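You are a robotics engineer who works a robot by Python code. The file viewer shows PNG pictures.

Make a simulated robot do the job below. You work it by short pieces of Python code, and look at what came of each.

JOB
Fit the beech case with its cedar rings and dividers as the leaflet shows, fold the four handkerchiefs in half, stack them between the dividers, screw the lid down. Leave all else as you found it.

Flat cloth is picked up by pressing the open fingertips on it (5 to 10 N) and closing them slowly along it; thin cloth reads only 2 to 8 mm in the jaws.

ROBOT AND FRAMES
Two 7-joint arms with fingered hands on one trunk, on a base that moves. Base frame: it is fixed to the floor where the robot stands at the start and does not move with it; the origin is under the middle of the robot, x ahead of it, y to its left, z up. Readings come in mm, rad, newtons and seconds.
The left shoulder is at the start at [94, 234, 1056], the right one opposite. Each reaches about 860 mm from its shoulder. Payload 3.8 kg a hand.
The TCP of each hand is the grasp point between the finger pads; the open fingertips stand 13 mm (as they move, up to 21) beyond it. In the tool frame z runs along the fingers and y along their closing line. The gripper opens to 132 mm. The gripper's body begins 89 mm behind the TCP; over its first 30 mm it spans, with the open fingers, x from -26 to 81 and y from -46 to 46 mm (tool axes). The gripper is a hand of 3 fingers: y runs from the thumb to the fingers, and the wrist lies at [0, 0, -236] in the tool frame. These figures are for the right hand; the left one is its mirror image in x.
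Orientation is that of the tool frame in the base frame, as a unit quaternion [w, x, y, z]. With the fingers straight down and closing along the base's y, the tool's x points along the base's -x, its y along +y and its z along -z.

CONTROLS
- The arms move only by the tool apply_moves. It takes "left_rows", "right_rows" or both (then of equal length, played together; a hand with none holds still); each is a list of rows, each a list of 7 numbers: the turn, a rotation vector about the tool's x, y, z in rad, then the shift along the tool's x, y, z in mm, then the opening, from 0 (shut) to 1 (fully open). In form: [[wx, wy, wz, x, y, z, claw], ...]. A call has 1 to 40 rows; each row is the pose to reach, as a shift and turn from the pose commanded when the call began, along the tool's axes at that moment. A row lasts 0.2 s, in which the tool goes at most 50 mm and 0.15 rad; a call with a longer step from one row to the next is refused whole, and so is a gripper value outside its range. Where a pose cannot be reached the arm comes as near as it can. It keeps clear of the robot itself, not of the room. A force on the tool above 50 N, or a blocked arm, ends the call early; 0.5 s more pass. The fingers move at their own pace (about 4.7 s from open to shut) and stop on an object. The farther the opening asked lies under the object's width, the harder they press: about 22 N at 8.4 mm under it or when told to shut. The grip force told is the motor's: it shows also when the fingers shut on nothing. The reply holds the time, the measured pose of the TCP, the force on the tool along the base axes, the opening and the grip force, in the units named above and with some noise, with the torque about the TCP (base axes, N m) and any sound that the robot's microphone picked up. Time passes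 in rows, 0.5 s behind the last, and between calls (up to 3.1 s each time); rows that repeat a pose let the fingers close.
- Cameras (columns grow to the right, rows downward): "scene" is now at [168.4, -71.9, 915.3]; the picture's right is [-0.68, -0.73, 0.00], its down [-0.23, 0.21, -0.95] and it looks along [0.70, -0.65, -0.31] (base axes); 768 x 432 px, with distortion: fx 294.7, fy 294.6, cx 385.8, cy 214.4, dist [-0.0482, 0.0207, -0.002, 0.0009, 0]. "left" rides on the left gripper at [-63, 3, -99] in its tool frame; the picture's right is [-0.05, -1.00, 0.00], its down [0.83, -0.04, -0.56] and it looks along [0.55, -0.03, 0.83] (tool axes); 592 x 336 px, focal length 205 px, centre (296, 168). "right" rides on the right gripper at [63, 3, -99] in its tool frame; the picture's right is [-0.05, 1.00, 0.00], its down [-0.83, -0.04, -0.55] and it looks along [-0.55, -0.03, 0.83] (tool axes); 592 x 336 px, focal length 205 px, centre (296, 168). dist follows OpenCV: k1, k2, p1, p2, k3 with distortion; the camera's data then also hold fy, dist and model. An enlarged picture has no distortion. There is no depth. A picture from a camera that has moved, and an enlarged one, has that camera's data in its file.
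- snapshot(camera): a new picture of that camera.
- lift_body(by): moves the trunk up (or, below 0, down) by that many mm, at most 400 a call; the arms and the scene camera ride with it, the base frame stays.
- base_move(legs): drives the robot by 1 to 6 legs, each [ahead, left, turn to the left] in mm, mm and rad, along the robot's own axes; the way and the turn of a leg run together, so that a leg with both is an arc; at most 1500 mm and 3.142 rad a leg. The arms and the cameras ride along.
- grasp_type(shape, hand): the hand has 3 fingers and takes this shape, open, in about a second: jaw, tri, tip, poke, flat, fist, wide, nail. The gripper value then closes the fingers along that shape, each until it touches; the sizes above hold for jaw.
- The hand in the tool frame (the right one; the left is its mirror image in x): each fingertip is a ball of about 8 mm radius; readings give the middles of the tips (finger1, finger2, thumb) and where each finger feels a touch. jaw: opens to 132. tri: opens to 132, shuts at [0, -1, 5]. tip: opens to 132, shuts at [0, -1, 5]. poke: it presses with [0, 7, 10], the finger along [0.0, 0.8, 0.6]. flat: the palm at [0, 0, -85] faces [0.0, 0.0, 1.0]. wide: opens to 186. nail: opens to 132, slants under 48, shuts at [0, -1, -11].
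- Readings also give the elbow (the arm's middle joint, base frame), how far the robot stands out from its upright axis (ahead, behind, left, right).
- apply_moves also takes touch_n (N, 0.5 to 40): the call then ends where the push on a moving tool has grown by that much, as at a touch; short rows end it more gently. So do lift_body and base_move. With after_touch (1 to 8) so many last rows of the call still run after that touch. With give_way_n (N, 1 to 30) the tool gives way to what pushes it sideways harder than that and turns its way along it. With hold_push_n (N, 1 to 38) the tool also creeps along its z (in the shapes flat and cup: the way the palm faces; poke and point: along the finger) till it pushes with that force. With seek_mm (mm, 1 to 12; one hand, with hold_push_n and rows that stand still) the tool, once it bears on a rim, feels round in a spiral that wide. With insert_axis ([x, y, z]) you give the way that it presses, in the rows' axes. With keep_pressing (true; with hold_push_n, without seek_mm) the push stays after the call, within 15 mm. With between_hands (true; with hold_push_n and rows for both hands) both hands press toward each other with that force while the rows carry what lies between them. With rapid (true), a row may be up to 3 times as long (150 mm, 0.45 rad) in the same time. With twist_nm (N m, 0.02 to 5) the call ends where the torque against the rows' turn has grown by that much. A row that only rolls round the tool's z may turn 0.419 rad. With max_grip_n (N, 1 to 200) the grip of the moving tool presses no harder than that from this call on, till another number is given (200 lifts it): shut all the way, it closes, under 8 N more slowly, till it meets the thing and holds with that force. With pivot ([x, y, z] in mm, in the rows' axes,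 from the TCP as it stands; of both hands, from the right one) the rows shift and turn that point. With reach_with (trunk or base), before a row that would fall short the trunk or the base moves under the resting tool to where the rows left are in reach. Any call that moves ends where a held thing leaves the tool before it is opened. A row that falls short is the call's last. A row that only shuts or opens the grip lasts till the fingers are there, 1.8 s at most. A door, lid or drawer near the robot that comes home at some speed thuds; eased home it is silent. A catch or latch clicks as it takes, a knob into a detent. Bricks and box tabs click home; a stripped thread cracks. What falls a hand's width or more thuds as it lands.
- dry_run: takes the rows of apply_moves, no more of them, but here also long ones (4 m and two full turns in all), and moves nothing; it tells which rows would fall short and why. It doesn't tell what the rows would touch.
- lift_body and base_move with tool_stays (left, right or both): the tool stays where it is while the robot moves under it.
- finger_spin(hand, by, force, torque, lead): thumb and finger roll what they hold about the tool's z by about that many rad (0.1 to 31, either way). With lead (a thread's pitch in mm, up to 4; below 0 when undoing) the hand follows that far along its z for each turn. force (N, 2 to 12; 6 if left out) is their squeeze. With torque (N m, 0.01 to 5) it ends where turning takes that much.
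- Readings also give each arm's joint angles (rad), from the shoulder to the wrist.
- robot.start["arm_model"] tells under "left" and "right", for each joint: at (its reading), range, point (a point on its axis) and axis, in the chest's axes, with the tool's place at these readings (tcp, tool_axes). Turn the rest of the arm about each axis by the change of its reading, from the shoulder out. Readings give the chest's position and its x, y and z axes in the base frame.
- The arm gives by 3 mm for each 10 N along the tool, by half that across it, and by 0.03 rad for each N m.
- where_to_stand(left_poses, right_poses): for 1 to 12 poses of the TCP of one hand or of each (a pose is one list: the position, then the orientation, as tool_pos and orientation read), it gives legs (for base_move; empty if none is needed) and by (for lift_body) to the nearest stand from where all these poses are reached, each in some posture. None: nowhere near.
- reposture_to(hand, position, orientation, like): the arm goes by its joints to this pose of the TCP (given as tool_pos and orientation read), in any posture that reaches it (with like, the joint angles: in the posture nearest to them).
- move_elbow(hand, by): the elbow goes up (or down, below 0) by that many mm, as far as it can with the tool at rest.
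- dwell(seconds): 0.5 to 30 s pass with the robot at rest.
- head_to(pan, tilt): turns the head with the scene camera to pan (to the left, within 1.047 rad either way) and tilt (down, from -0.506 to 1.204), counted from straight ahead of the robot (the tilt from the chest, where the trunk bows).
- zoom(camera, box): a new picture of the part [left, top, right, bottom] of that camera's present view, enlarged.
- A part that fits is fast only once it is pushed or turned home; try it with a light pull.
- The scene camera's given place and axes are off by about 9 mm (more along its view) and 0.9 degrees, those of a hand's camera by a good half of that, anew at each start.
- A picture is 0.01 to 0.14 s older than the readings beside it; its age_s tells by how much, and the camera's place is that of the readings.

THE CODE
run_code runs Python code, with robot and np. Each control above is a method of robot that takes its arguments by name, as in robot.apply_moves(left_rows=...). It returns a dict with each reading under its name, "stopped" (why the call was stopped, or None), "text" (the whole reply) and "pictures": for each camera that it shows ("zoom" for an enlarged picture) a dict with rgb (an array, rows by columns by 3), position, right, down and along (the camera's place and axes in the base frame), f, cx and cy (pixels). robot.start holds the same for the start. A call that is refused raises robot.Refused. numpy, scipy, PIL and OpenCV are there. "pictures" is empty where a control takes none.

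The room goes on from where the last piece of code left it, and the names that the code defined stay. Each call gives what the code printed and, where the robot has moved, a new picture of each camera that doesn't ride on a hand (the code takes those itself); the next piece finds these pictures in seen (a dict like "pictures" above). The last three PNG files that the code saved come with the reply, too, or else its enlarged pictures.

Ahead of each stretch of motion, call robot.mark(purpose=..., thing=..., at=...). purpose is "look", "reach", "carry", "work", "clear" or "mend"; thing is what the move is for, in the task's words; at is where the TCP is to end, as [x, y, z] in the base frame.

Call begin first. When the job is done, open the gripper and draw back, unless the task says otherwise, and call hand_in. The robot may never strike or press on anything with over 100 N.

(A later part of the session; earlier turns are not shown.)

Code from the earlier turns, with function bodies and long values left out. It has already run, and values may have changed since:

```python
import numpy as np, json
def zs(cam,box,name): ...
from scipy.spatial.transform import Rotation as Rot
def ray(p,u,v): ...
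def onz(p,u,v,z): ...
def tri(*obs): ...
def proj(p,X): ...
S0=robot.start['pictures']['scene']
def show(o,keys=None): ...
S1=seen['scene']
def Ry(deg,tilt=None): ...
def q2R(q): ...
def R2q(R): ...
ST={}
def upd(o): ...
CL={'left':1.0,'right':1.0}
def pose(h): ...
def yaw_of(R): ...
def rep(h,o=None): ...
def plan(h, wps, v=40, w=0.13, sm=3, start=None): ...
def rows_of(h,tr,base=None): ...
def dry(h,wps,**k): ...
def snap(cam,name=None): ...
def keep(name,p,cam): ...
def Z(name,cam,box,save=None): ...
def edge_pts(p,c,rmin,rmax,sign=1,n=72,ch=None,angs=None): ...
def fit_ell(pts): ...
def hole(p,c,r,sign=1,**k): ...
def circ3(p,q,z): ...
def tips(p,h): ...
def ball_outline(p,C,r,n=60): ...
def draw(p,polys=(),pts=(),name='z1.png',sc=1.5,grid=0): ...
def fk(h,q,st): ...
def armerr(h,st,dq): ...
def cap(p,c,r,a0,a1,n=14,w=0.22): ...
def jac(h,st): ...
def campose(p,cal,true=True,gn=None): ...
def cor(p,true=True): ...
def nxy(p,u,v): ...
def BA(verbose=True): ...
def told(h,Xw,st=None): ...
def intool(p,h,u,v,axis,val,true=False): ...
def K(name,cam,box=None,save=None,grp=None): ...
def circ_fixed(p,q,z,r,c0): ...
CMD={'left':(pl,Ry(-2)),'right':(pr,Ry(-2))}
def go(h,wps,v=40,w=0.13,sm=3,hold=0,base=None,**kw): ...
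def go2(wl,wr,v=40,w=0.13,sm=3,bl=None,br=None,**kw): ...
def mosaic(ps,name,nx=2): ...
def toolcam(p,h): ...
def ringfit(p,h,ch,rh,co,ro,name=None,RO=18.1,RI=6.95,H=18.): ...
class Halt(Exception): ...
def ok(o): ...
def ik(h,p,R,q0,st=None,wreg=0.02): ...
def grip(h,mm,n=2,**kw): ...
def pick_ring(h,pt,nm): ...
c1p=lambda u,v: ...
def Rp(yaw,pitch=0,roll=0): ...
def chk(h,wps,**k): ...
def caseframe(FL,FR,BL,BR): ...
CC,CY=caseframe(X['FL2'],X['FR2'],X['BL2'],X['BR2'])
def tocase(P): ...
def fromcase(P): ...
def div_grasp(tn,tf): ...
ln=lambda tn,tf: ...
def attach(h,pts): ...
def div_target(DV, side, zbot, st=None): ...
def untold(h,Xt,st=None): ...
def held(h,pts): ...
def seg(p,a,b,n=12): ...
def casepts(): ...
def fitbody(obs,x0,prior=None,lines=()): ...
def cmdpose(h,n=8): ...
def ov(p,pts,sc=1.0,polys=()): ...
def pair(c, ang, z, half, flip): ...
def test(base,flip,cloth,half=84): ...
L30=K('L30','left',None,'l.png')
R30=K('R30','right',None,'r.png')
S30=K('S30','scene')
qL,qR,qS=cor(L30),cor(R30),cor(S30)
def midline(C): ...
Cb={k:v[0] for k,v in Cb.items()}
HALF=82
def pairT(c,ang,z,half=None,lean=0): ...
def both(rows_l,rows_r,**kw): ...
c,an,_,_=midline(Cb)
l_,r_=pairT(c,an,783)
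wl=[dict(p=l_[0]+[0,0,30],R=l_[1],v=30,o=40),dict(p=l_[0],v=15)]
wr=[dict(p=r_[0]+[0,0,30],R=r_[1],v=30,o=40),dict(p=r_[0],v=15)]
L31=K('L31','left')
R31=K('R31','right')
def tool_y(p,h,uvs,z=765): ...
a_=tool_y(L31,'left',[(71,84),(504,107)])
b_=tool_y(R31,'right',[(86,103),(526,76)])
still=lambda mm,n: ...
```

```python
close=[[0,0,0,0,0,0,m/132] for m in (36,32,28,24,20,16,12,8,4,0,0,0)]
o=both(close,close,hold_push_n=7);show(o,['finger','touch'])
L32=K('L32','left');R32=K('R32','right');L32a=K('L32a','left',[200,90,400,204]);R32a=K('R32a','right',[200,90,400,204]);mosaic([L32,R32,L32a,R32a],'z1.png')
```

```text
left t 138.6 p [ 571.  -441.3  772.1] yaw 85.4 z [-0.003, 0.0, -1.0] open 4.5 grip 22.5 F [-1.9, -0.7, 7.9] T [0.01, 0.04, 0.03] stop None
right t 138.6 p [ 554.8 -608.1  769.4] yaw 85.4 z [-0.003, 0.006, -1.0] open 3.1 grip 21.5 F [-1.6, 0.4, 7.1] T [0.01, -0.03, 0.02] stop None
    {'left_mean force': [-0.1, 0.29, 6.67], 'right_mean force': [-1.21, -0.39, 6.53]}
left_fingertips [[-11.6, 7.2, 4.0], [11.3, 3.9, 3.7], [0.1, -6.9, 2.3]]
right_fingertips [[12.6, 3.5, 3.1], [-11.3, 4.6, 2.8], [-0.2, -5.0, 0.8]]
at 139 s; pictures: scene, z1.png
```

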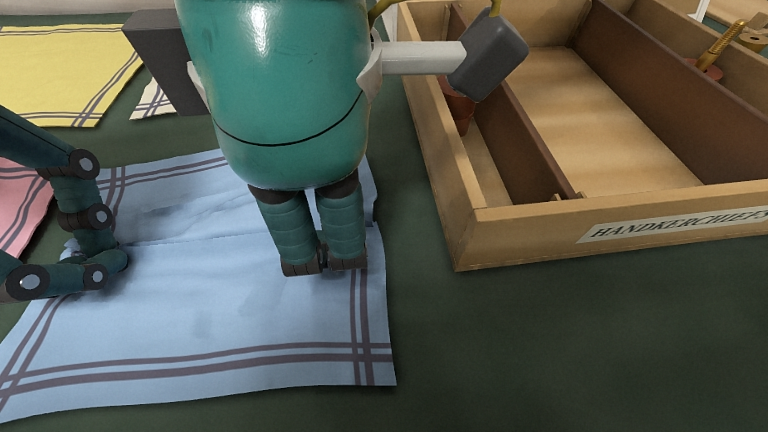

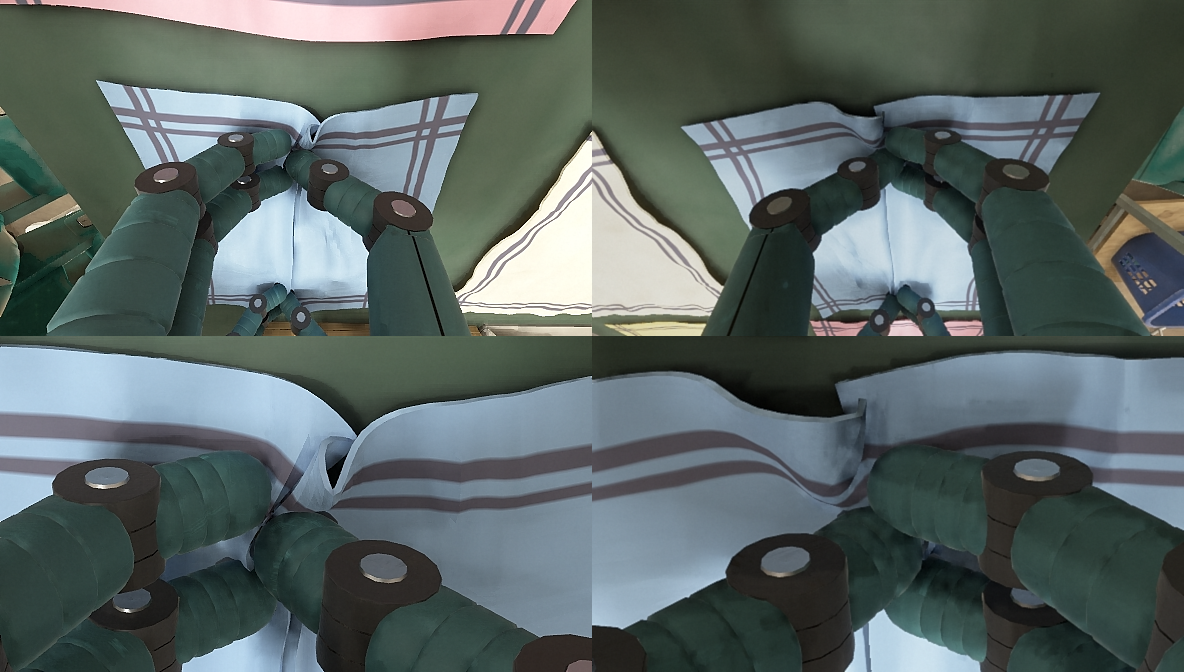

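```python
print(tool_y(L32,'left',[(96,80),(478,94)]),tool_y(R32,'right',[(89,127),(508,93)]))
bl=(cmdpose('left',4),l_[1]);br=(cmdpose('right',4),r_[1]);print(bl[0],br[0])
l2,r2=pairT(c,an,905)
robot.mark(purpose='work',thing='fold the blue handkerchief by lifting its midline',at=r2[0].tolist())
o=go2([dict(p=bl[0]+[0,0,25],v=10),dict(p=l2[0],v=18)],[dict(p=br[0]+[0,0,25],v=10),dict(p=r2[0],v=18)],sm=2,bl=bl,br=br)
L33=K('L33','left');R33=K('R33','right');mosaic([L33,R33],'z1.png')
```

```text
[array([-37.6,  91.3,   8. ]), array([-40.7, -90.3,   7.5])] [array([  25.2, -108. ,    5.9]), array([31.1, 97.7,  5.3])]
[ 571.5 -441.3  769.9] [ 555.8 -608.9  766.6]
left t 141.2 p [ 572.6 -441.4  904.2] yaw 85.5 z [-0.001, 0.001, -1.0] open 3.8 grip 22.0 F [0.0, -0.9, -0.5] T [-0.02, 0.03, 0.0] stop None
right t 141.2 p [ 557.2 -607.4  903.9] yaw 85.1 z [-0.004, 0.002, -1.0] open 0.0 grip 21.7 F [-0.4, 1.0, -0.1] T [-0.02, -0.07, 0.0] stop None
at 141 s; pictures: scene, z1.png
```

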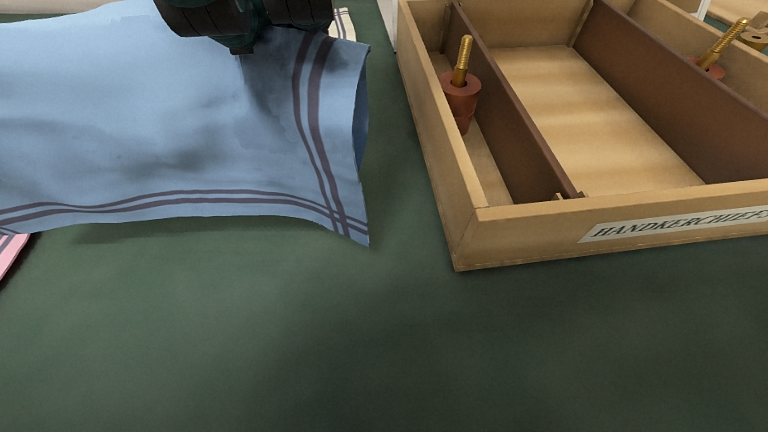

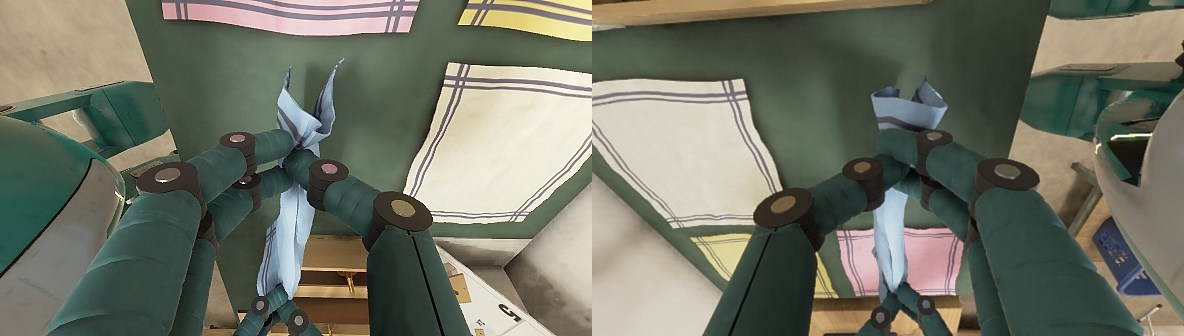

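```python
L33a=K('L33a','left',[225,45,385,160]);R33a=K('R33a','right',[235,60,395,175]);L33b=K('L33b','left',[220,190,380,305]);R33b=K('R33b','right',[225,180,385,295]);mosaic([L33a,R33a,L33b,R33b],'z1.png')
S33=K('S33','scene');S33a=K('S33a','scene',[200,0,420,260],'z2.png')
```

```text
at 143 s; pictures: z1.png, z2.png
```

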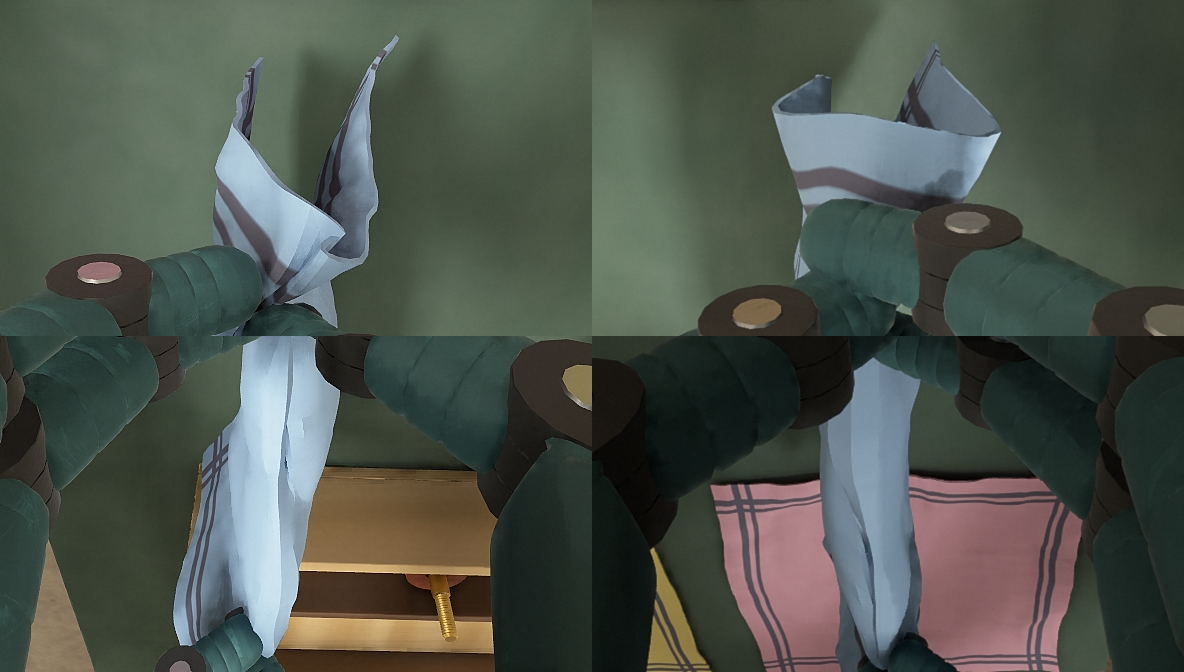

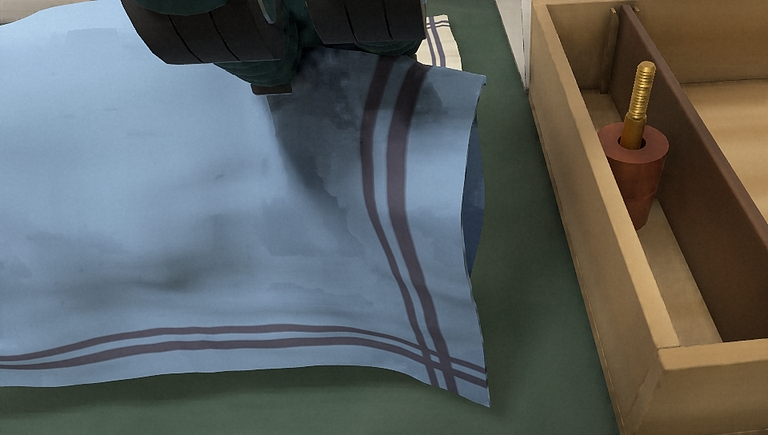

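```python
X1,e=tri((cor(S33a),489,406),(cor(R33a),343,42));P,R=pose('right');print(X1,e,R.T@(told('right',X1)-P))
print('R far',tool_y(R33a,'right',[(228,76)],X1[2]),'L',tool_y(L33a,'left',[(261,58),(397,37)],X1[2]+8))
print('hem',[onz(cor(S33a),u,v,X1[2]+5) for u,v in((340,366),(100,385))])
CA=180+np.degrees(CY)
def arc(c0,a0,z0,c1,a1,z1,n=6,zmid=None):
    out=[]
    for f in np.linspace(0,1,n+1)[1:]:
        cc=np.array(c0[:2])*(1-f)+np.array(c1[:2])*f;z=z0+(z1-z0)*min(1,f*2.5);out.append(pairT(cc,a0+(a1-a0)*f,z))
    return out
A0=fromcase([0,55,0]);path=arc(c,an,905,A0,CA,975,n=8)
wl=[dict(p=l[0],R=l[1],n=2.4) for l,r in path];wr=[dict(p=r[0],R=r[1],n=2.4) for l,r in path]
ex=[pairT(fromcase([0,y,0]),CA,z) for y,z in((55,880),(-27,795))]
chk('left',wl+[dict(p=e_[0][0]) for e_ in ex]);chk('right',wr+[dict(p=e_[1][0]) for e_ in ex])
for l,r in path: print(l[0],r[0])
```

```text
[ 526.7 -628.7  798.1] [1.6, 1.6] [ 25.1  29.5 107.1]
R far [array([ 18.7,  -6.1, 107.2])] L [array([-37.3,   0.5,  98.5]), array([-44.6, -37.9,  98.5])]
hem [array([ 550.9, -578.1,  803.1]), array([ 559.3, -497.1,  803.1])]
Traceback (most recent call last):
  File "code72", line 14, in <module>
    chk('left',wl+[dict(p=e_[0][0]) for e_ in ex]);chk('right',wr+[dict(p=e_[1][0]) for e_ in ex])
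    ~~~^^^^^^^^^^^^^^^^^^^^^^^^^^^^^^^^^^^^^^^^^^^
  File "code40", line 8, in chk
    if 'every row is in reach' not in t: raise Halt(t)
                                         ^^^^^^^^^^^^^
Halt: left hand would fall short: row 9, 10, 11, 12, 13, 14, 15, 16, 17, 18, 19, 20, 21, 22, 23, 24, 25, 26, 27, 28 (row 9: the arm would meet the other arm; short by 17.0 mm and 0.087 rad; the last pose is in reach with the trunk moved by -350.0 mm; with reach_with the robot looks for a place from which the rows are in reach)
left fingertips at the last pose, as now bent (base frame): [[548.0, -851.0, 787.0], [572.0, -852.0, 788.0], [562.0, -839.0, 789.0]]
at 143 s; pictures: scene
```

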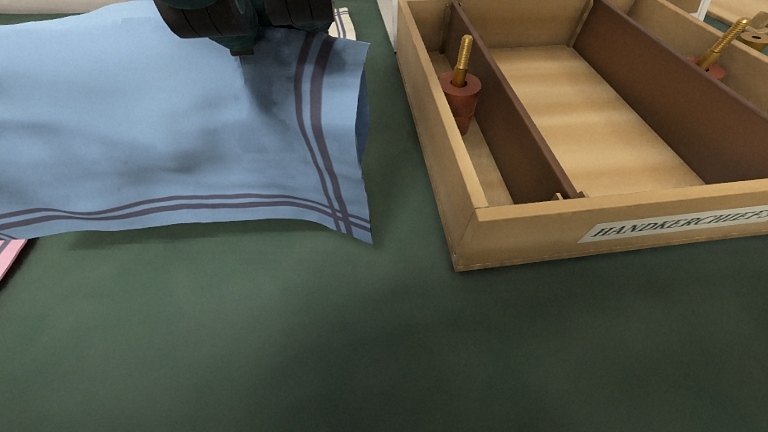

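```python
def chk2(wl,wr,bl=None,br=None,**k):
    tl=plan('left',wl,start=bl,**k);tr=plan('right',wr,start=br,**k);n=max(len(tl),len(tr));tl+=[tl[-1]]*(n-len(tl));tr+=[tr[-1]]*(n-len(tr))
    if n>40: ii=[int(i) for i in np.linspace(0,n-1,40)];tl=[tl[i] for i in ii];tr=[tr[i] for i in ii]
    t=robot.dry_run(left_rows=rows_of('left',tl,bl),right_rows=rows_of('right',tr,br))['text']
    if 'fall short' in t: raise Halt(t)
def W2(path,n): return [dict(p=l[0],R=l[1],n=n) for l,r in path],[dict(p=r[0],R=r[1],n=n) for l,r in path]
# keep the hands' told spacing as gripped
def pairS(c,ang,z,sp,off):
    d=np.array([np.cos(np.radians(ang)),np.sin(np.radians(ang)),0]);c=np.array([c[0],c[1],z],float)+off
    return (c+sp/2*d+[0,0,.4],Ry(ang)),(c-sp/2*d-[0,0,.4],Ry(ang))
SP=np.linalg.norm((pose('left')[0]-pose('right')[0])[:2])-1.0;print(SP)
mid=(pose('left')[0]+pose('right')[0])/2;OFF=np.array([0.,1.,-0.8])
A0=fromcase([0,35,0])
path=[pairS(mid[:2]*(1-f)+A0[:2]*f,an+(CA-an)*f,905+(972-905)*min(1,f*3),SP,OFF*f) for f in np.linspace(0,1,9)[1:]]
wl,wr=W2(path,2.3)
ex=[pairS(fromcase([0,y,0]),CA,z,SP,OFF) for y,z in((35,912),(72,880),(-33,797))];el,er=W2(ex,2)
chk2(wl+el,wr+er)
robot.mark(purpose='carry',thing='blue handkerchief to the case',at=path[-1][1][0].tolist())
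o=ok(go2(wl,wr));show(o,['joint a'])
L34=K('L34','left');R34=K('R34','right');mosaic([L34,R34],'z1.png')
```

```text
165.71280694655704
left t 148.1 p [ 565.9 -785.7  971.9] yaw 175.1 z [0.01, -0.0, -1.0] open 3.5 grip 22.4 F [7.4, -0.6, -0.2] T [0.01, -0.07, -0.03] stop None
right t 148.1 p [ 727.7 -800.2  971.3] yaw 175.8 z [-0.002, -0.006, -1.0] open 0.0 grip 22.4 F [-8.0, 0.4, -0.4] T [0.01, -0.02, 0.02] stop None
left_joint angles [2.758, 0.157, -1.876, 1.569, -0.665, 0.986, 3.007]
right_joint angles [1.604, 1.162, -0.925, 1.925, -1.484, 1.777, -0.361]
at 148 s; pictures: scene, z1.png
```

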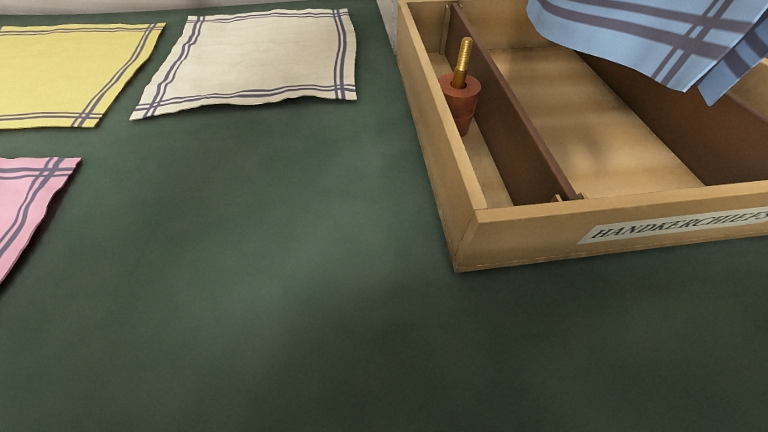

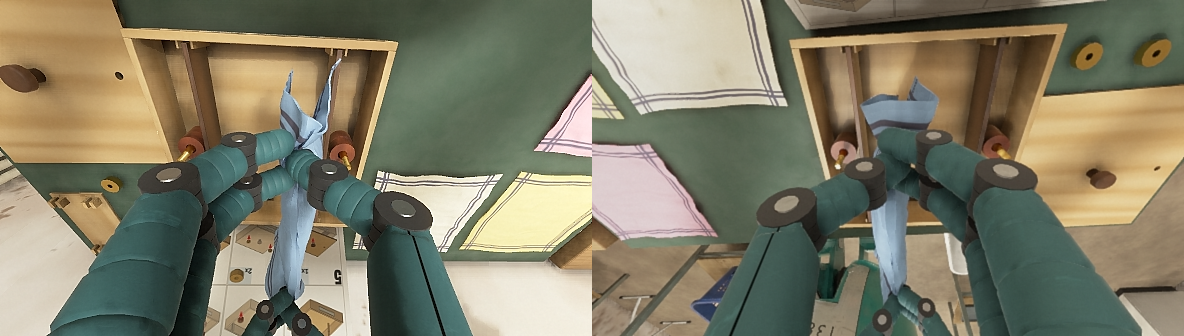

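```python
tL=untold('left',pose('left')[0]);tR=untold('right',pose('right')[0]);print(tocase(tL),tocase(tR),np.linalg.norm(tL-tR))
print(tool_y(L34,'left',[(291,71),(342,58)],872),tool_y(R34,'right',[(326,78),(299,84)],865))
bl=(cmdpose('left',4),CMD['left'][1]);br=(cmdpose('right',4),CMD['right'][1]);print(bl[0],br[0])
def pairC(x,y,z,sp,dy=0.,lean=0.):
    # case-frame pair; sp is the true spacing; dy: far hand's extra y
    out=[]
    for h,s_ in(('left',-1),('right',1)):
        R=Rot.from_euler('z',CY).as_matrix()@Rot.from_euler('x',-lean,degrees=True).as_matrix()@Ry(180-np.degrees(0)+np.degrees(np.arctan2(dy,sp)))
        out.append((told(h,fromcase([x+s_*np.sqrt(sp**2-dy**2)/2,y+s_*dy/2,z])),R))
    return out
SPT=np.linalg.norm(tL-tR)-1.5
path=[pairC(8,35,945,SPT),pairC(8,36,914,SPT),pairC(8,70,890,SPT,8)]
wl,wr=W2(path,2.5)
ex=[pairC(8,45,868,SPT),pairC(8,-33,797,SPT)];el,er=W2(ex,2);chk2(wl+el,wr+er,bl,br)
o=upd(robot.head_to(pan=-0.55,tilt=0.9))
robot.mark(purpose='carry',thing='blue handkerchief between the dividers',at=path[-1][1][0].tolist())
o=ok(go2(wl,wr,sm=2,bl=bl,br=br))
L35=K('L35','left',[170,20,430,168]);R35=K('R35','right',[170,20,430,168]);mosaic([L35,R35],'z1.png')
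```

```text
[-84.6  34.9 970.4] [ 81.6  35.9 973.2] 166.20851375455186
[array([-32.3,   2.1,  98.1]), array([-44.4, -39.8,  98.1])] [array([ 22.6,  27.1, 108.5]), array([ 18.8,   2.3, 108.3])]
[ 562.8 -786.   970.9] [ 730.  -799.7  971.8]
left t 152.7 p [ 580.7 -754.9  892. ] yaw 177.9 z [-0.002, -0.002, -1.0] open 2.4 grip 21.8 F [3.1, -0.3, 0.0] T [0.01, 0.0, 0.0] stop None
right t 152.7 p [ 739.1 -762.3  887.1] yaw 178.1 z [-0.002, -0.006, -1.0] open 0.0 grip 21.9 F [-3.0, 0.1, 0.3] T [0.01, -0.01, 0.01] stop None
at 153 s; pictures: scene, z1.png
```

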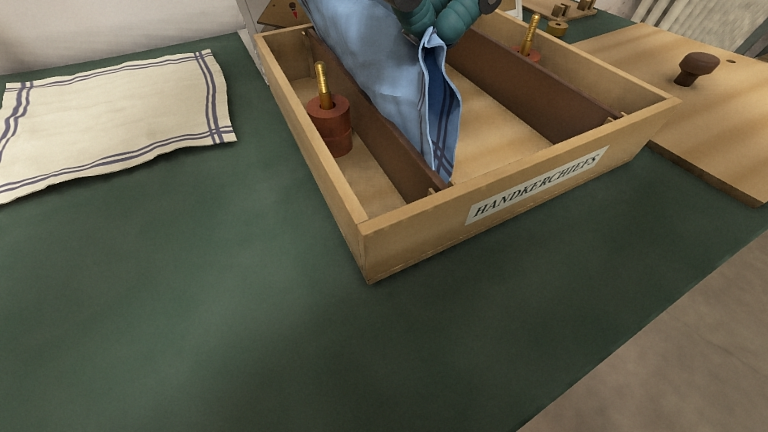

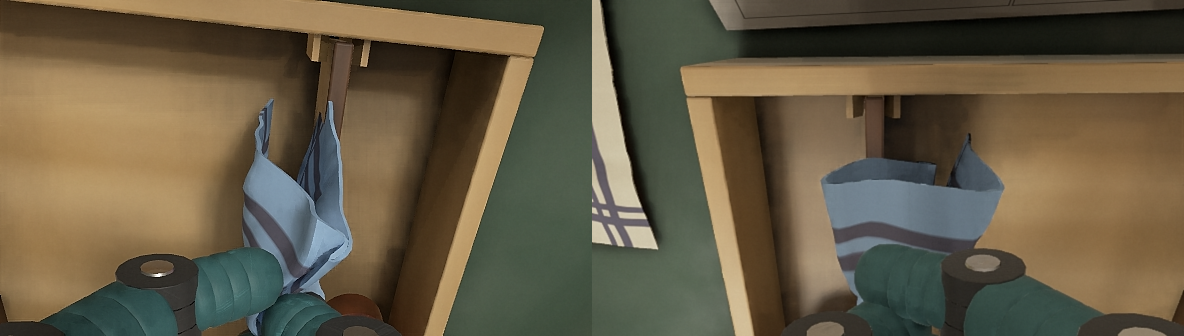

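```python
def cs(p,uvs,z): return [tocase(onz(cor(p),u,v,z)) for u,v in uvs]
print(cs(L35,[(270,100),(322,115)],792),cs(R35,[(377,133)],782))
SPT-=2.5
bl=(cmdpose('left',4),CMD['left'][1]);br=(cmdpose('right',4),CMD['right'][1])
path=[pairC(6,68,877,SPT,8),pairC(6,45,866,SPT,4),pairC(6,10,840,SPT)]
wl,wr=W2(path,2.5)
robot.mark(purpose='carry',thing='blue handkerchief between the dividers',at=path[-1][1][0].tolist())
o=ok(go2(wl,wr,sm=2,bl=bl,br=br))
L36=K('L36','left',[170,20,500,208]);R36=K('R36','right',[100,20,430,208]);mosaic([L36,R36],'z1.png');S36=K('S36','scene',[300,20,600,220],'z2.png')
```

```text
[array([-110.1,   60.8,  792. ]), array([-106.9,   80.8,  792. ])] [array([113.4,  39.5, 782. ])]
left t 155.4 p [ 573.9 -810.5  841.5] yaw 175.1 z [-0.004, -0.004, -1.0] open 2.4 grip 22.0 F [2.6, -0.2, -0.2] T [-0.02, 0.0, 0.0] stop None
right t 155.4 p [ 731.  -826.2  837.2] yaw 175.6 z [0.004, -0.002, -1.0] open 0.0 grip 21.7 F [-3.0, 0.2, 0.2] T [0.0, -0.03, 0.01] stop None
at 155 s; pictures: scene, z1.png, z2.png
```

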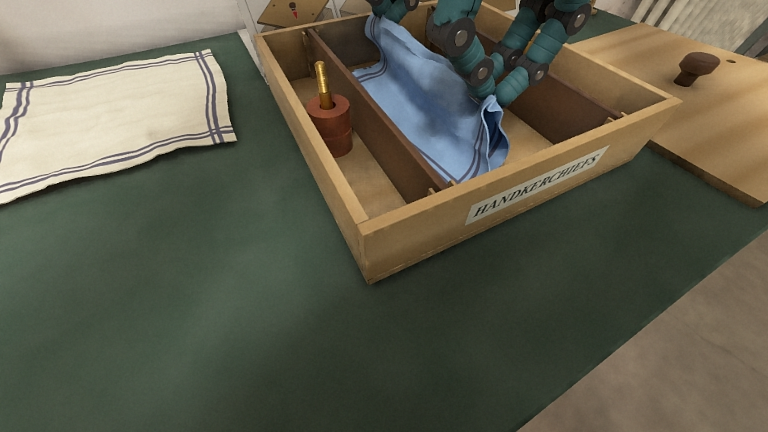

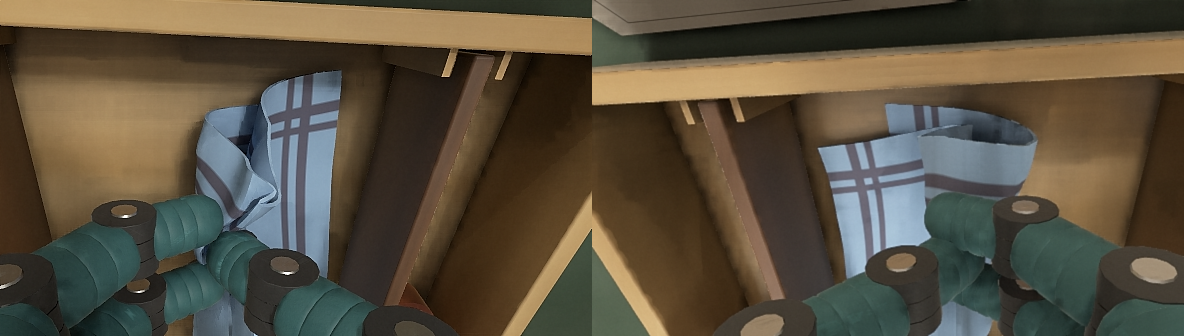

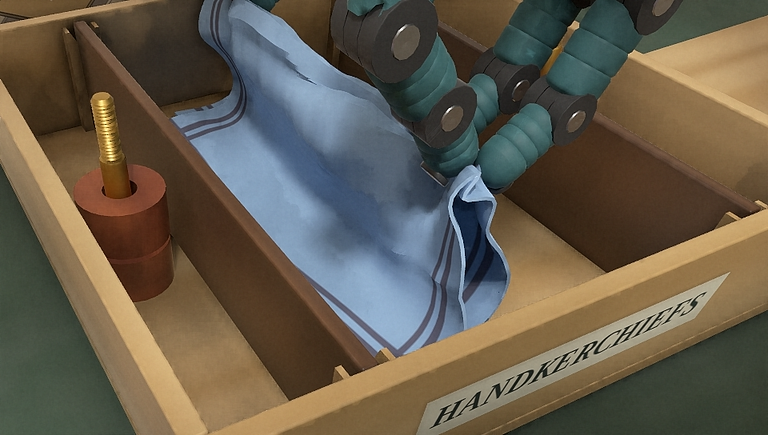

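```python
print(cs(L36,[(341,71)],775),cs(R36,[(228,148)],775),cs(R36,[(295,104)],772))
bl=(cmdpose('left',4),CMD['left'][1]);br=(cmdpose('right',4),CMD['right'][1])
path=[pairC(4,-16,817,SPT-1.5,0,7),pairC(4,-37,794,SPT-3,0,15)]
wl,wr=W2(path,2.8);chk2(wl,wr,bl,br,sm=2)
robot.mark(purpose='carry',thing='blue handkerchief between the dividers',at=path[-1][1][0].tolist())
o=ok(go2(wl,wr,sm=2,bl=bl,br=br))
L37=K('L37','left',[170,20,500,208]);R37=K('R37','right',[100,20,430,208]);mosaic([L37,R37],'z1.png');S37=K('S37','scene',[300,20,600,220],'z2.png')
```

```text
[array([-121.7,   56.8,  775. ])] [array([104.4,  63.5, 775. ])] [array([119.9,  32.9, 772. ])]
left t 157.9 p [ 569.6 -858.   795.4] yaw 175.1 z [-0.025, -0.257, -0.966] open 2.4 grip 22.3 F [0.5, 0.3, 0.0] T [-0.06, 0.01, 0.0] stop None
right t 157.9 p [ 723.5 -872.1  791.8] yaw 175.3 z [-0.016, -0.259, -0.966] open 0.0 grip 22.4 F [-0.5, 0.2, -0.1] T [-0.03, -0.02, 0.0] stop None
at 158 s; pictures: scene, z1.png, z2.png
```

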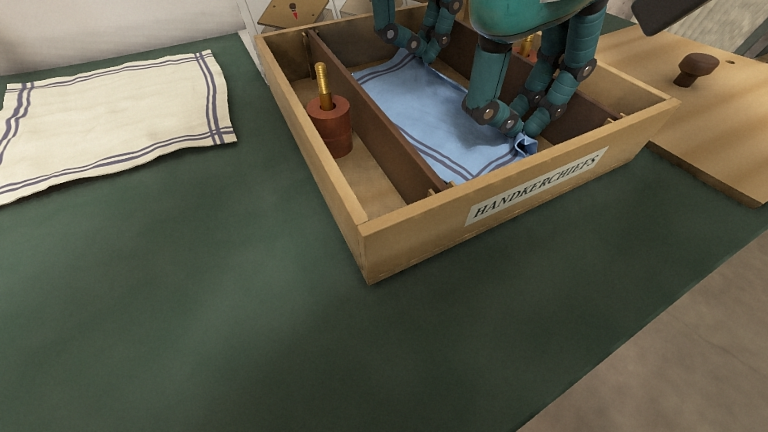

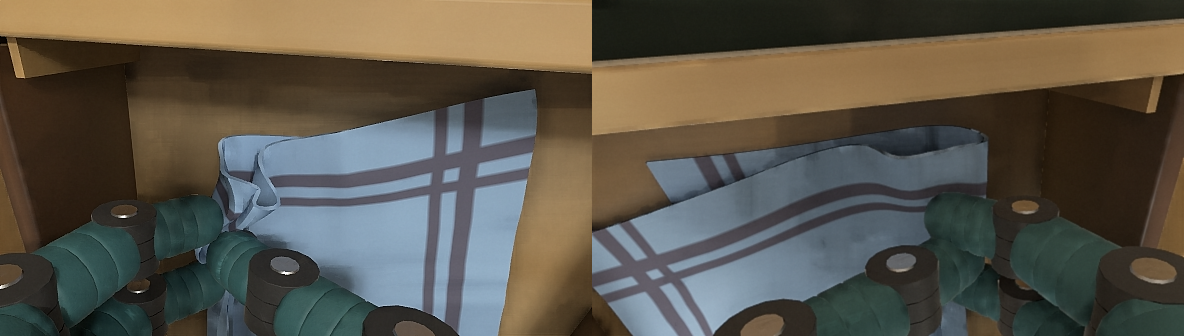

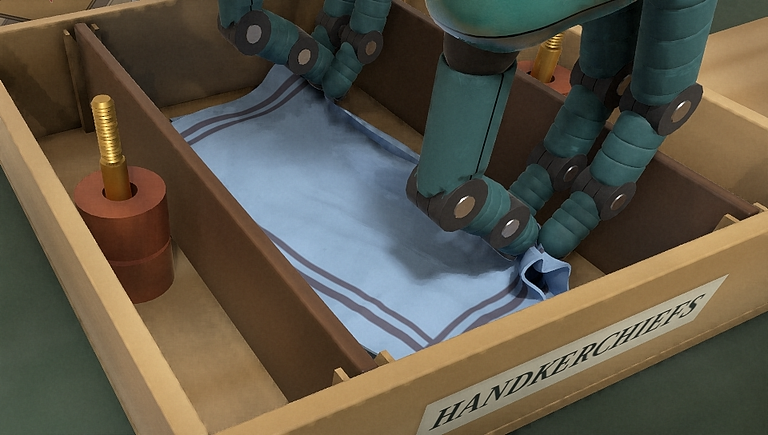

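```python
path=[pairC(4,-34,795,SPT-3,0,15)];wl,wr=W2(path,3)
for w_ in wl+wr: w_['o']=18
robot.mark(purpose='clear',thing='blue handkerchief',at=pairC(4,-20,880,SPT)[1][0].tolist())
tl=plan('left',wl,sm=0,start=CMD['left']);tr=plan('right',wr,sm=0,start=CMD['right'])
path=[pairC(4,-34,795,SPT-3,0,15),pairC(4,-34,795,SPT-3,0,15),pairC(4,-28,830,SPT,0,10),pairC(4,-10,890,SPT+2,0,0)]
wl,wr=W2(path,2.5)
wl[0]['o']=wr[0]['o']=18
o=ok(go2(wl,wr,sm=1,bl=CMD['left'],br=CMD['right']))
L38=K('L38','left',[170,20,500,208]);R38=K('R38','right',[100,20,430,208]);mosaic([L38,R38],'z1.png');S38=K('S38','scene',[300,20,600,220],'z2.png')
```

```text
left t 161.4 p [ 568.8 -831.5  892.4] yaw 175.0 z [-0.002, 0.002, -1.0] open 17.1 grip 0.1 F [0.1, -0.1, -0.2] T [0.0, 0.02, 0.0] stop None
right t 161.4 p [ 728.3 -846.7  888. ] yaw 175.8 z [0.004, -0.004, -1.0] open 17.1 grip 0.1 F [-0.3, 0.0, -0.1] T [0.02, -0.06, -0.01] stop None
at 161 s; pictures: scene, z1.png, z2.png
```

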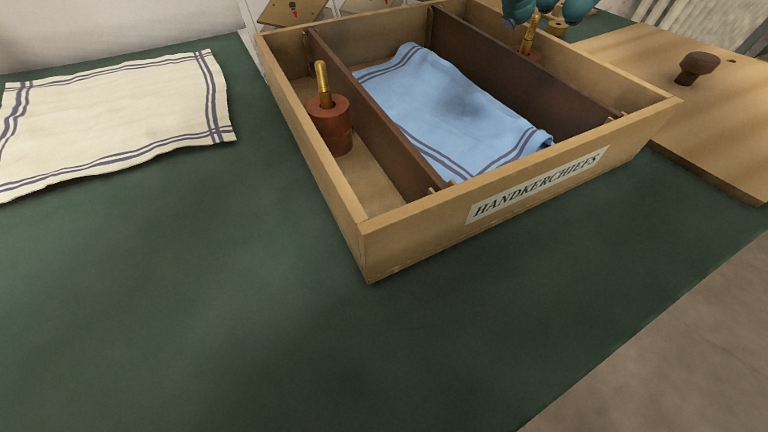

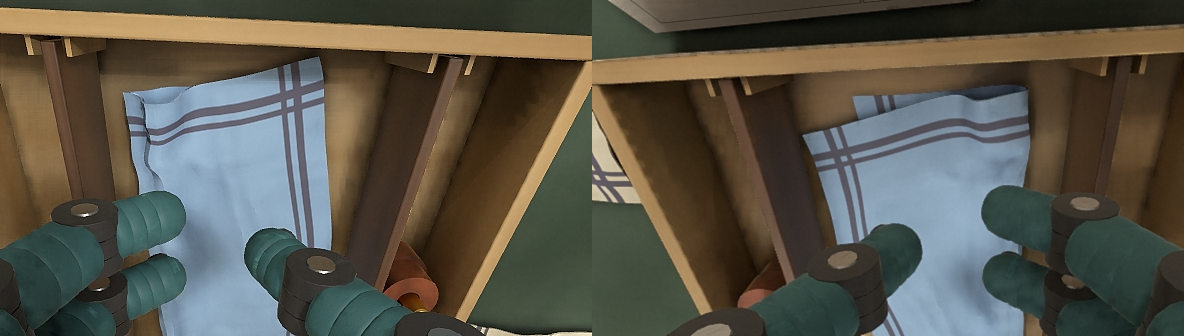

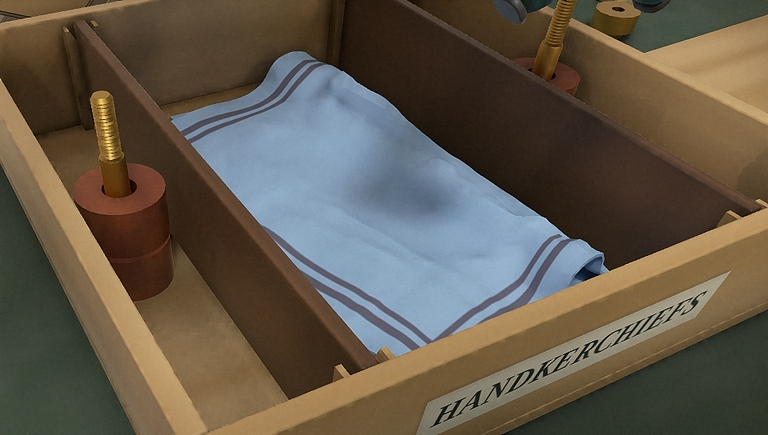

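```python
L38a=K('L38a','left',[225,40,365,120]);R38a=K('R38a','right',[205,50,355,135]);L38b=K('L38b','left',[215,190,385,290]);R38b=K('R38b','right',[215,190,385,290]);mosaic([L38a,R38a,L38b,R38b],'z1.png')
S38a=K('S38a','scene',[345,30,445,100]);S38b=K('S38b','scene',[450,110,570,190]);mosaic([S38a,S38b],'z2.png')
print('near top',tocase(tri((cor(L38),319,57),(cor(L37),535,90))[0]),'far top',tocase(tri((cor(R38),211,135),(cor(S38),171,117))[0]),'far bottom',tocase(tri((cor(R38),260,96),(cor(R37),54,162))[0]))
```

```text
near top [-124.9   42.3  758.2] far top [ 96.6  56.8 784.5] far bottom [115.9  38.6 771.2]
at 161 s; pictures: z1.png, z2.png
```

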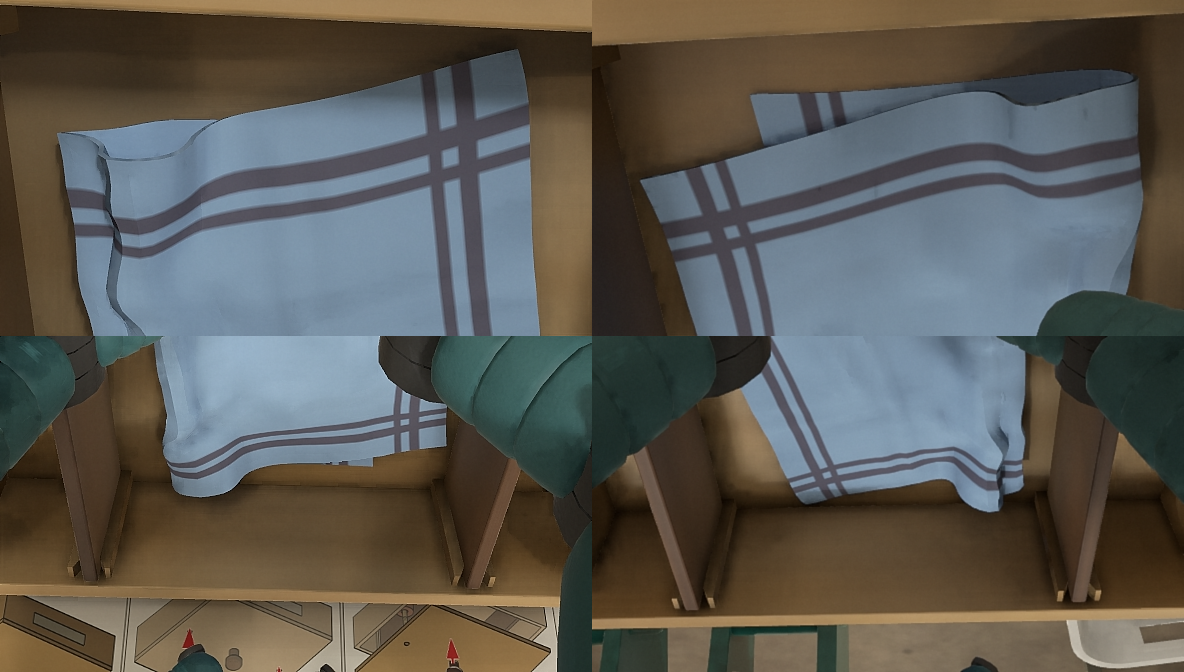

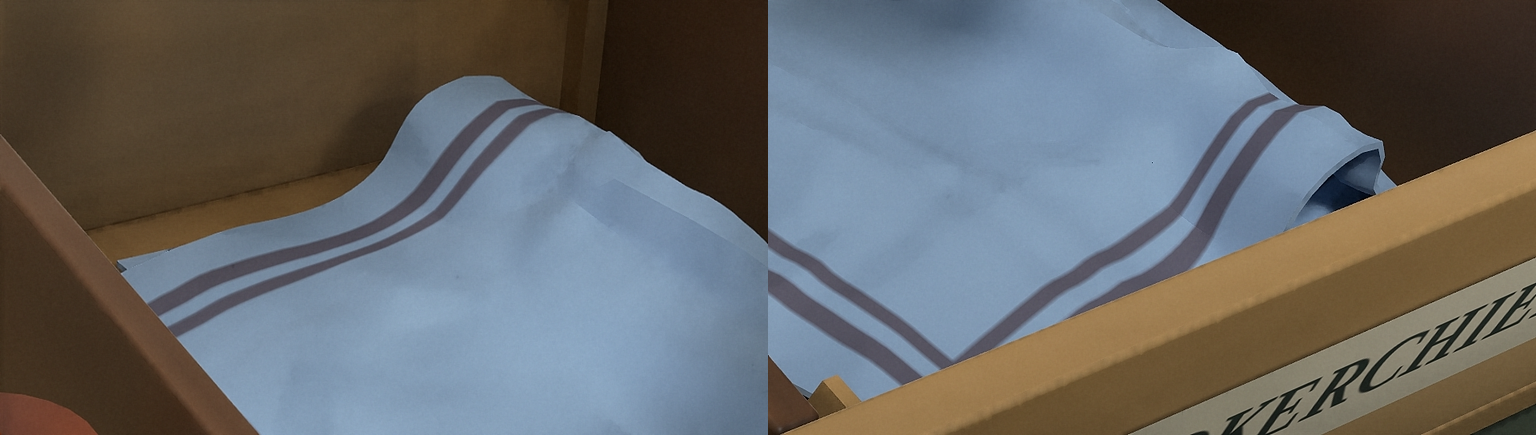

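```python
print('near top',cs(L38a,[(519,49)],773),'near crease',cs(L38a,[(58,133)],771),'bottom edge',cs(L38a,[(215,120)],770.5))
print('far top',cs(R38a,[(48,180)],773),tocase(tri((cor(R38a),48,180),(cor(L38b),446,110))[0]),'far bottom',cs(R38a,[(159,94)],770.5),tocase(tri((cor(R38a),159,94),(cor(L38b),373,130))[0]))
print('far loop top',tocase(tri((cor(R38a),440,105),(cor(L38b),210,161),(cor(S38a),480,76))[0]),'near loop',tocase(tri((cor(L38a),107,158),(cor(R38b),406,176),(cor(S38b),614,143))[0]))
print('hem',cs(R38b,[(150,0),(200,150)],773),cs(L38a,[(540,330)],773),cs(S38b,[(30,392)],771))
```

```text
near top [array([-126.2,   39.1,  773. ])] near crease [array([-105.2,  -62.3,  771. ])] bottom edge [array([-109.3,  -26.6,  770.5])]
far top [array([ 97.3,  69.4, 773. ])] [ 97.   72.3 772.7] far bottom [array([115.4,  38.2, 770.5])] [115.2  41.4 769.8]
far loop top [110.9 -31.1 793.1] near loop [-105.2  -49.4  796.1]
hem [array([-24.9,  48.7, 773. ]), array([-114.6,   39.2,  773. ])] [array([-64.3,  55.9, 773. ])] [array([-91. ,  43.9, 771. ])]
at 161 s; pictures: none, as the robot has not moved
```

```python
def on_case_plane(p,u,v,axis,val):
    o_,d_=ray(cor(p),u,v);oc=tocase(o_);dc=tocase(o_+d_)-oc;return oc+dc*(val-oc[axis])/dc[axis]
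for uv in((480,76),(560,110),(608,131),(690,185),(767,240)): print(uv,[on_case_plane(S38a,*uv,1,y) for y in(-32,-42)])
print('thick stripe crest',tocase(tri((cor(R38a),440,162),(cor(S38a),520,102),(cor(L38b),205,137))[0]))
print('crease side',[cs(R38a,[uv],780) for uv in((546,90),(550,200),(540,280))],[cs(L38b,[uv],780) for uv in((164,115),(163,60),(158,5))])
show(ST,['joint a'])
```

```text
(480, 76) [array([102.3, -32. , 796.6]), array([118.7, -42. , 788.8])]
(560, 110) [array([ 73.2, -32. , 801.3]), array([ 88.1, -42. , 793.8])]
(608, 131) [array([ 57.2, -32. , 803.8]), array([ 71.3, -42. , 796.4])]
(690, 185) [array([ 31.4, -32. , 805. ]), array([ 44.2, -42. , 797.6])]
(767, 240) [array([  9. , -32. , 805.4]), array([ 20.7, -42. , 798.1])]
thick stripe crest [ 98.1 -32.4 791.7]
crease side [[array([113.3, -53.3, 780. ])], [array([ 88.2, -56.2, 780. ])], [array([ 67.8, -55.3, 780. ])]] [[array([ 97.5, -50.4, 780. ])], [array([ 64.5, -49.1, 780. ])], [array([ 35.3, -49.4, 780. ])]]
left_joint angles [2.731, -0.113, -2.035, 1.347, -0.487, 0.878, 2.876]
right_joint angles [1.401, 1.255, -0.96, 1.958, -1.618, 1.609, -0.48]
at 161 s; pictures: none, as the robot has not moved
```

```python
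def oneC(h,x,y,z,lean=0.,yaw=180.):
    return told(h,fromcase([x,y,z])),Rot.from_euler('z',CY).as_matrix()@Rot.from_euler('x',-lean,degrees=True).as_matrix()@Ry(yaw)
p1,R1_=oneC('right',88,-27,830,10);p2,_=oneC('right',88,-31.5,788.5,10);p3,R3_=oneC('right',100,-48,794,25)
wr=[dict(p=p1,R=R1_,o=25,v=25),dict(p=p2,v=12)]
chk('right',wr+[dict(p=p3,R=R3_)])
robot.mark(purpose='mend',thing='crease of the blue handkerchief',at=p2.tolist())
o=ok(go('right',wr,sm=1,touch_n=4))
R39=K('R39','right',[170,40,430,188])
o=upd(robot.apply_moves(right_rows=[[0,0,0,0,0,0,m/132] for m in(20,15,10,5,0,0)]));CL['right']=0;rep('right',o)
R40=K('R40','right',[170,40,430,188]);L40=K('L40','left',[215,190,385,290]);mosaic([R39,R40,L40],'z1.png');S40=K('S40','scene',[345,10,485,110],'z2.png')
```

```text
right t 165.9 p [ 727.  -867.6  786.2] yaw 175.1 z [-0.017, -0.173, -0.985] open 23.4 grip 0.1 F [-0.8, 0.3, 0.2] T [-0.04, -0.12, 0.03] stop None
right t 169.2 p [ 727.  -867.4  786.5] yaw 175.1 z [-0.015, -0.173, -0.985] open 0.0 grip 22.2 F [-0.4, 0.3, 0.0] T [-0.04, -0.08, 0.01] stop None
    {'left_mean force': [0.06, -0.08, -0.22], 'right_mean force': [-0.52, 0.32, 0.11]}
at 169 s; pictures: scene, z1.png, z2.png
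```

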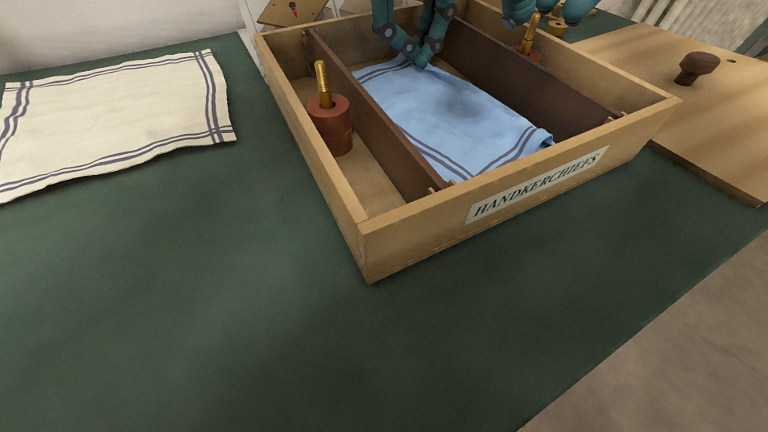

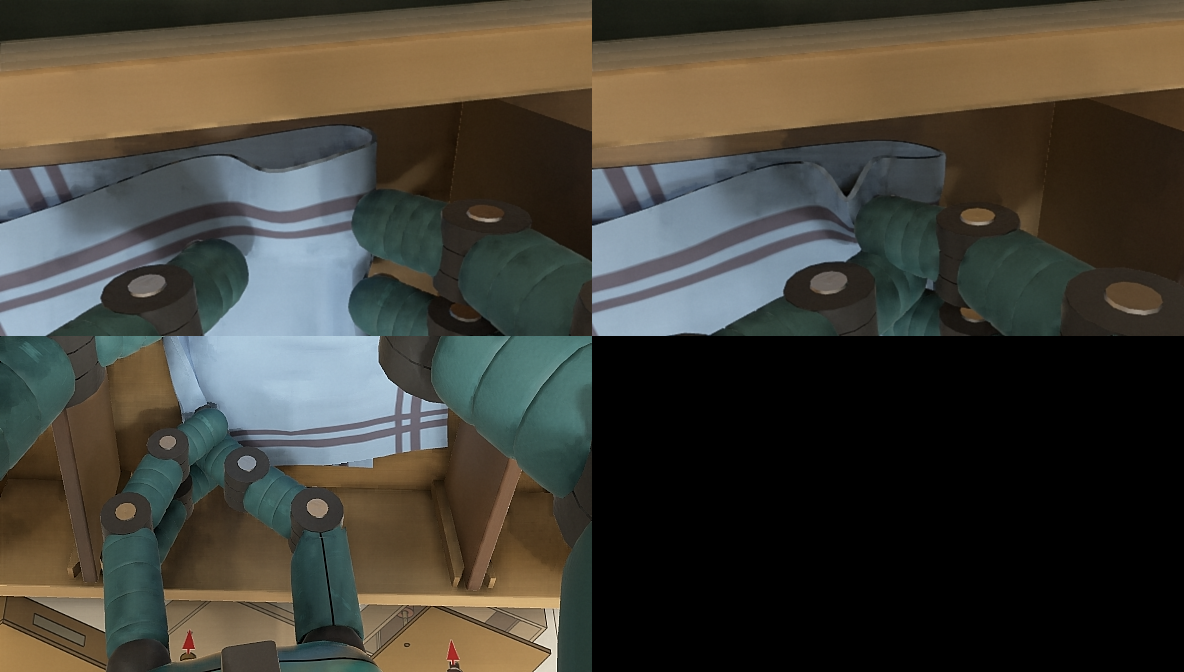

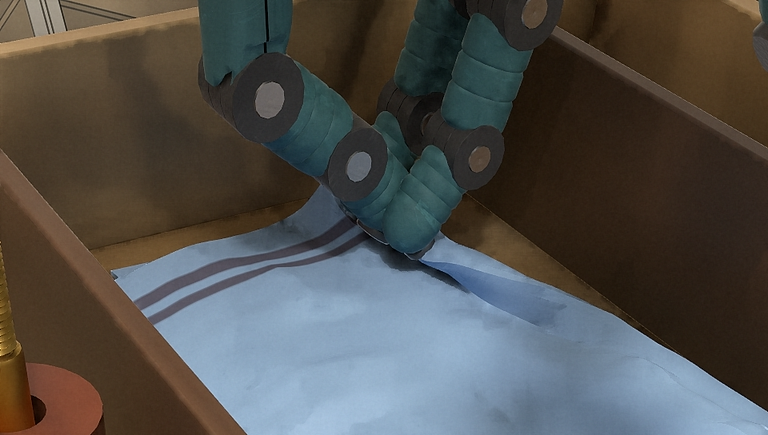

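```python
robot.mark(purpose='mend',thing='crease of the blue handkerchief',at=p3.tolist())
o=ok(go('right',[dict(p=p3,R=R3_,v=5,w=0.06)],sm=1,touch_n=4))
R41=K('R41','right',[170,40,430,188]);L41=K('L41','left',[215,190,385,290]);mosaic([R41,L41],'z1.png');S41=K('S41','scene',[345,10,485,110],'z2.png')
```

```text
right t 170.9 p [ 738.5 -885.3  791.7] yaw 175.1 z [-0.036, -0.419, -0.907] open 0.0 grip 21.9 F [-0.3, 0.2, -0.5] T [-0.06, -0.06, 0.02] stop None
at 171 s; pictures: scene, z1.png, z2.png
```

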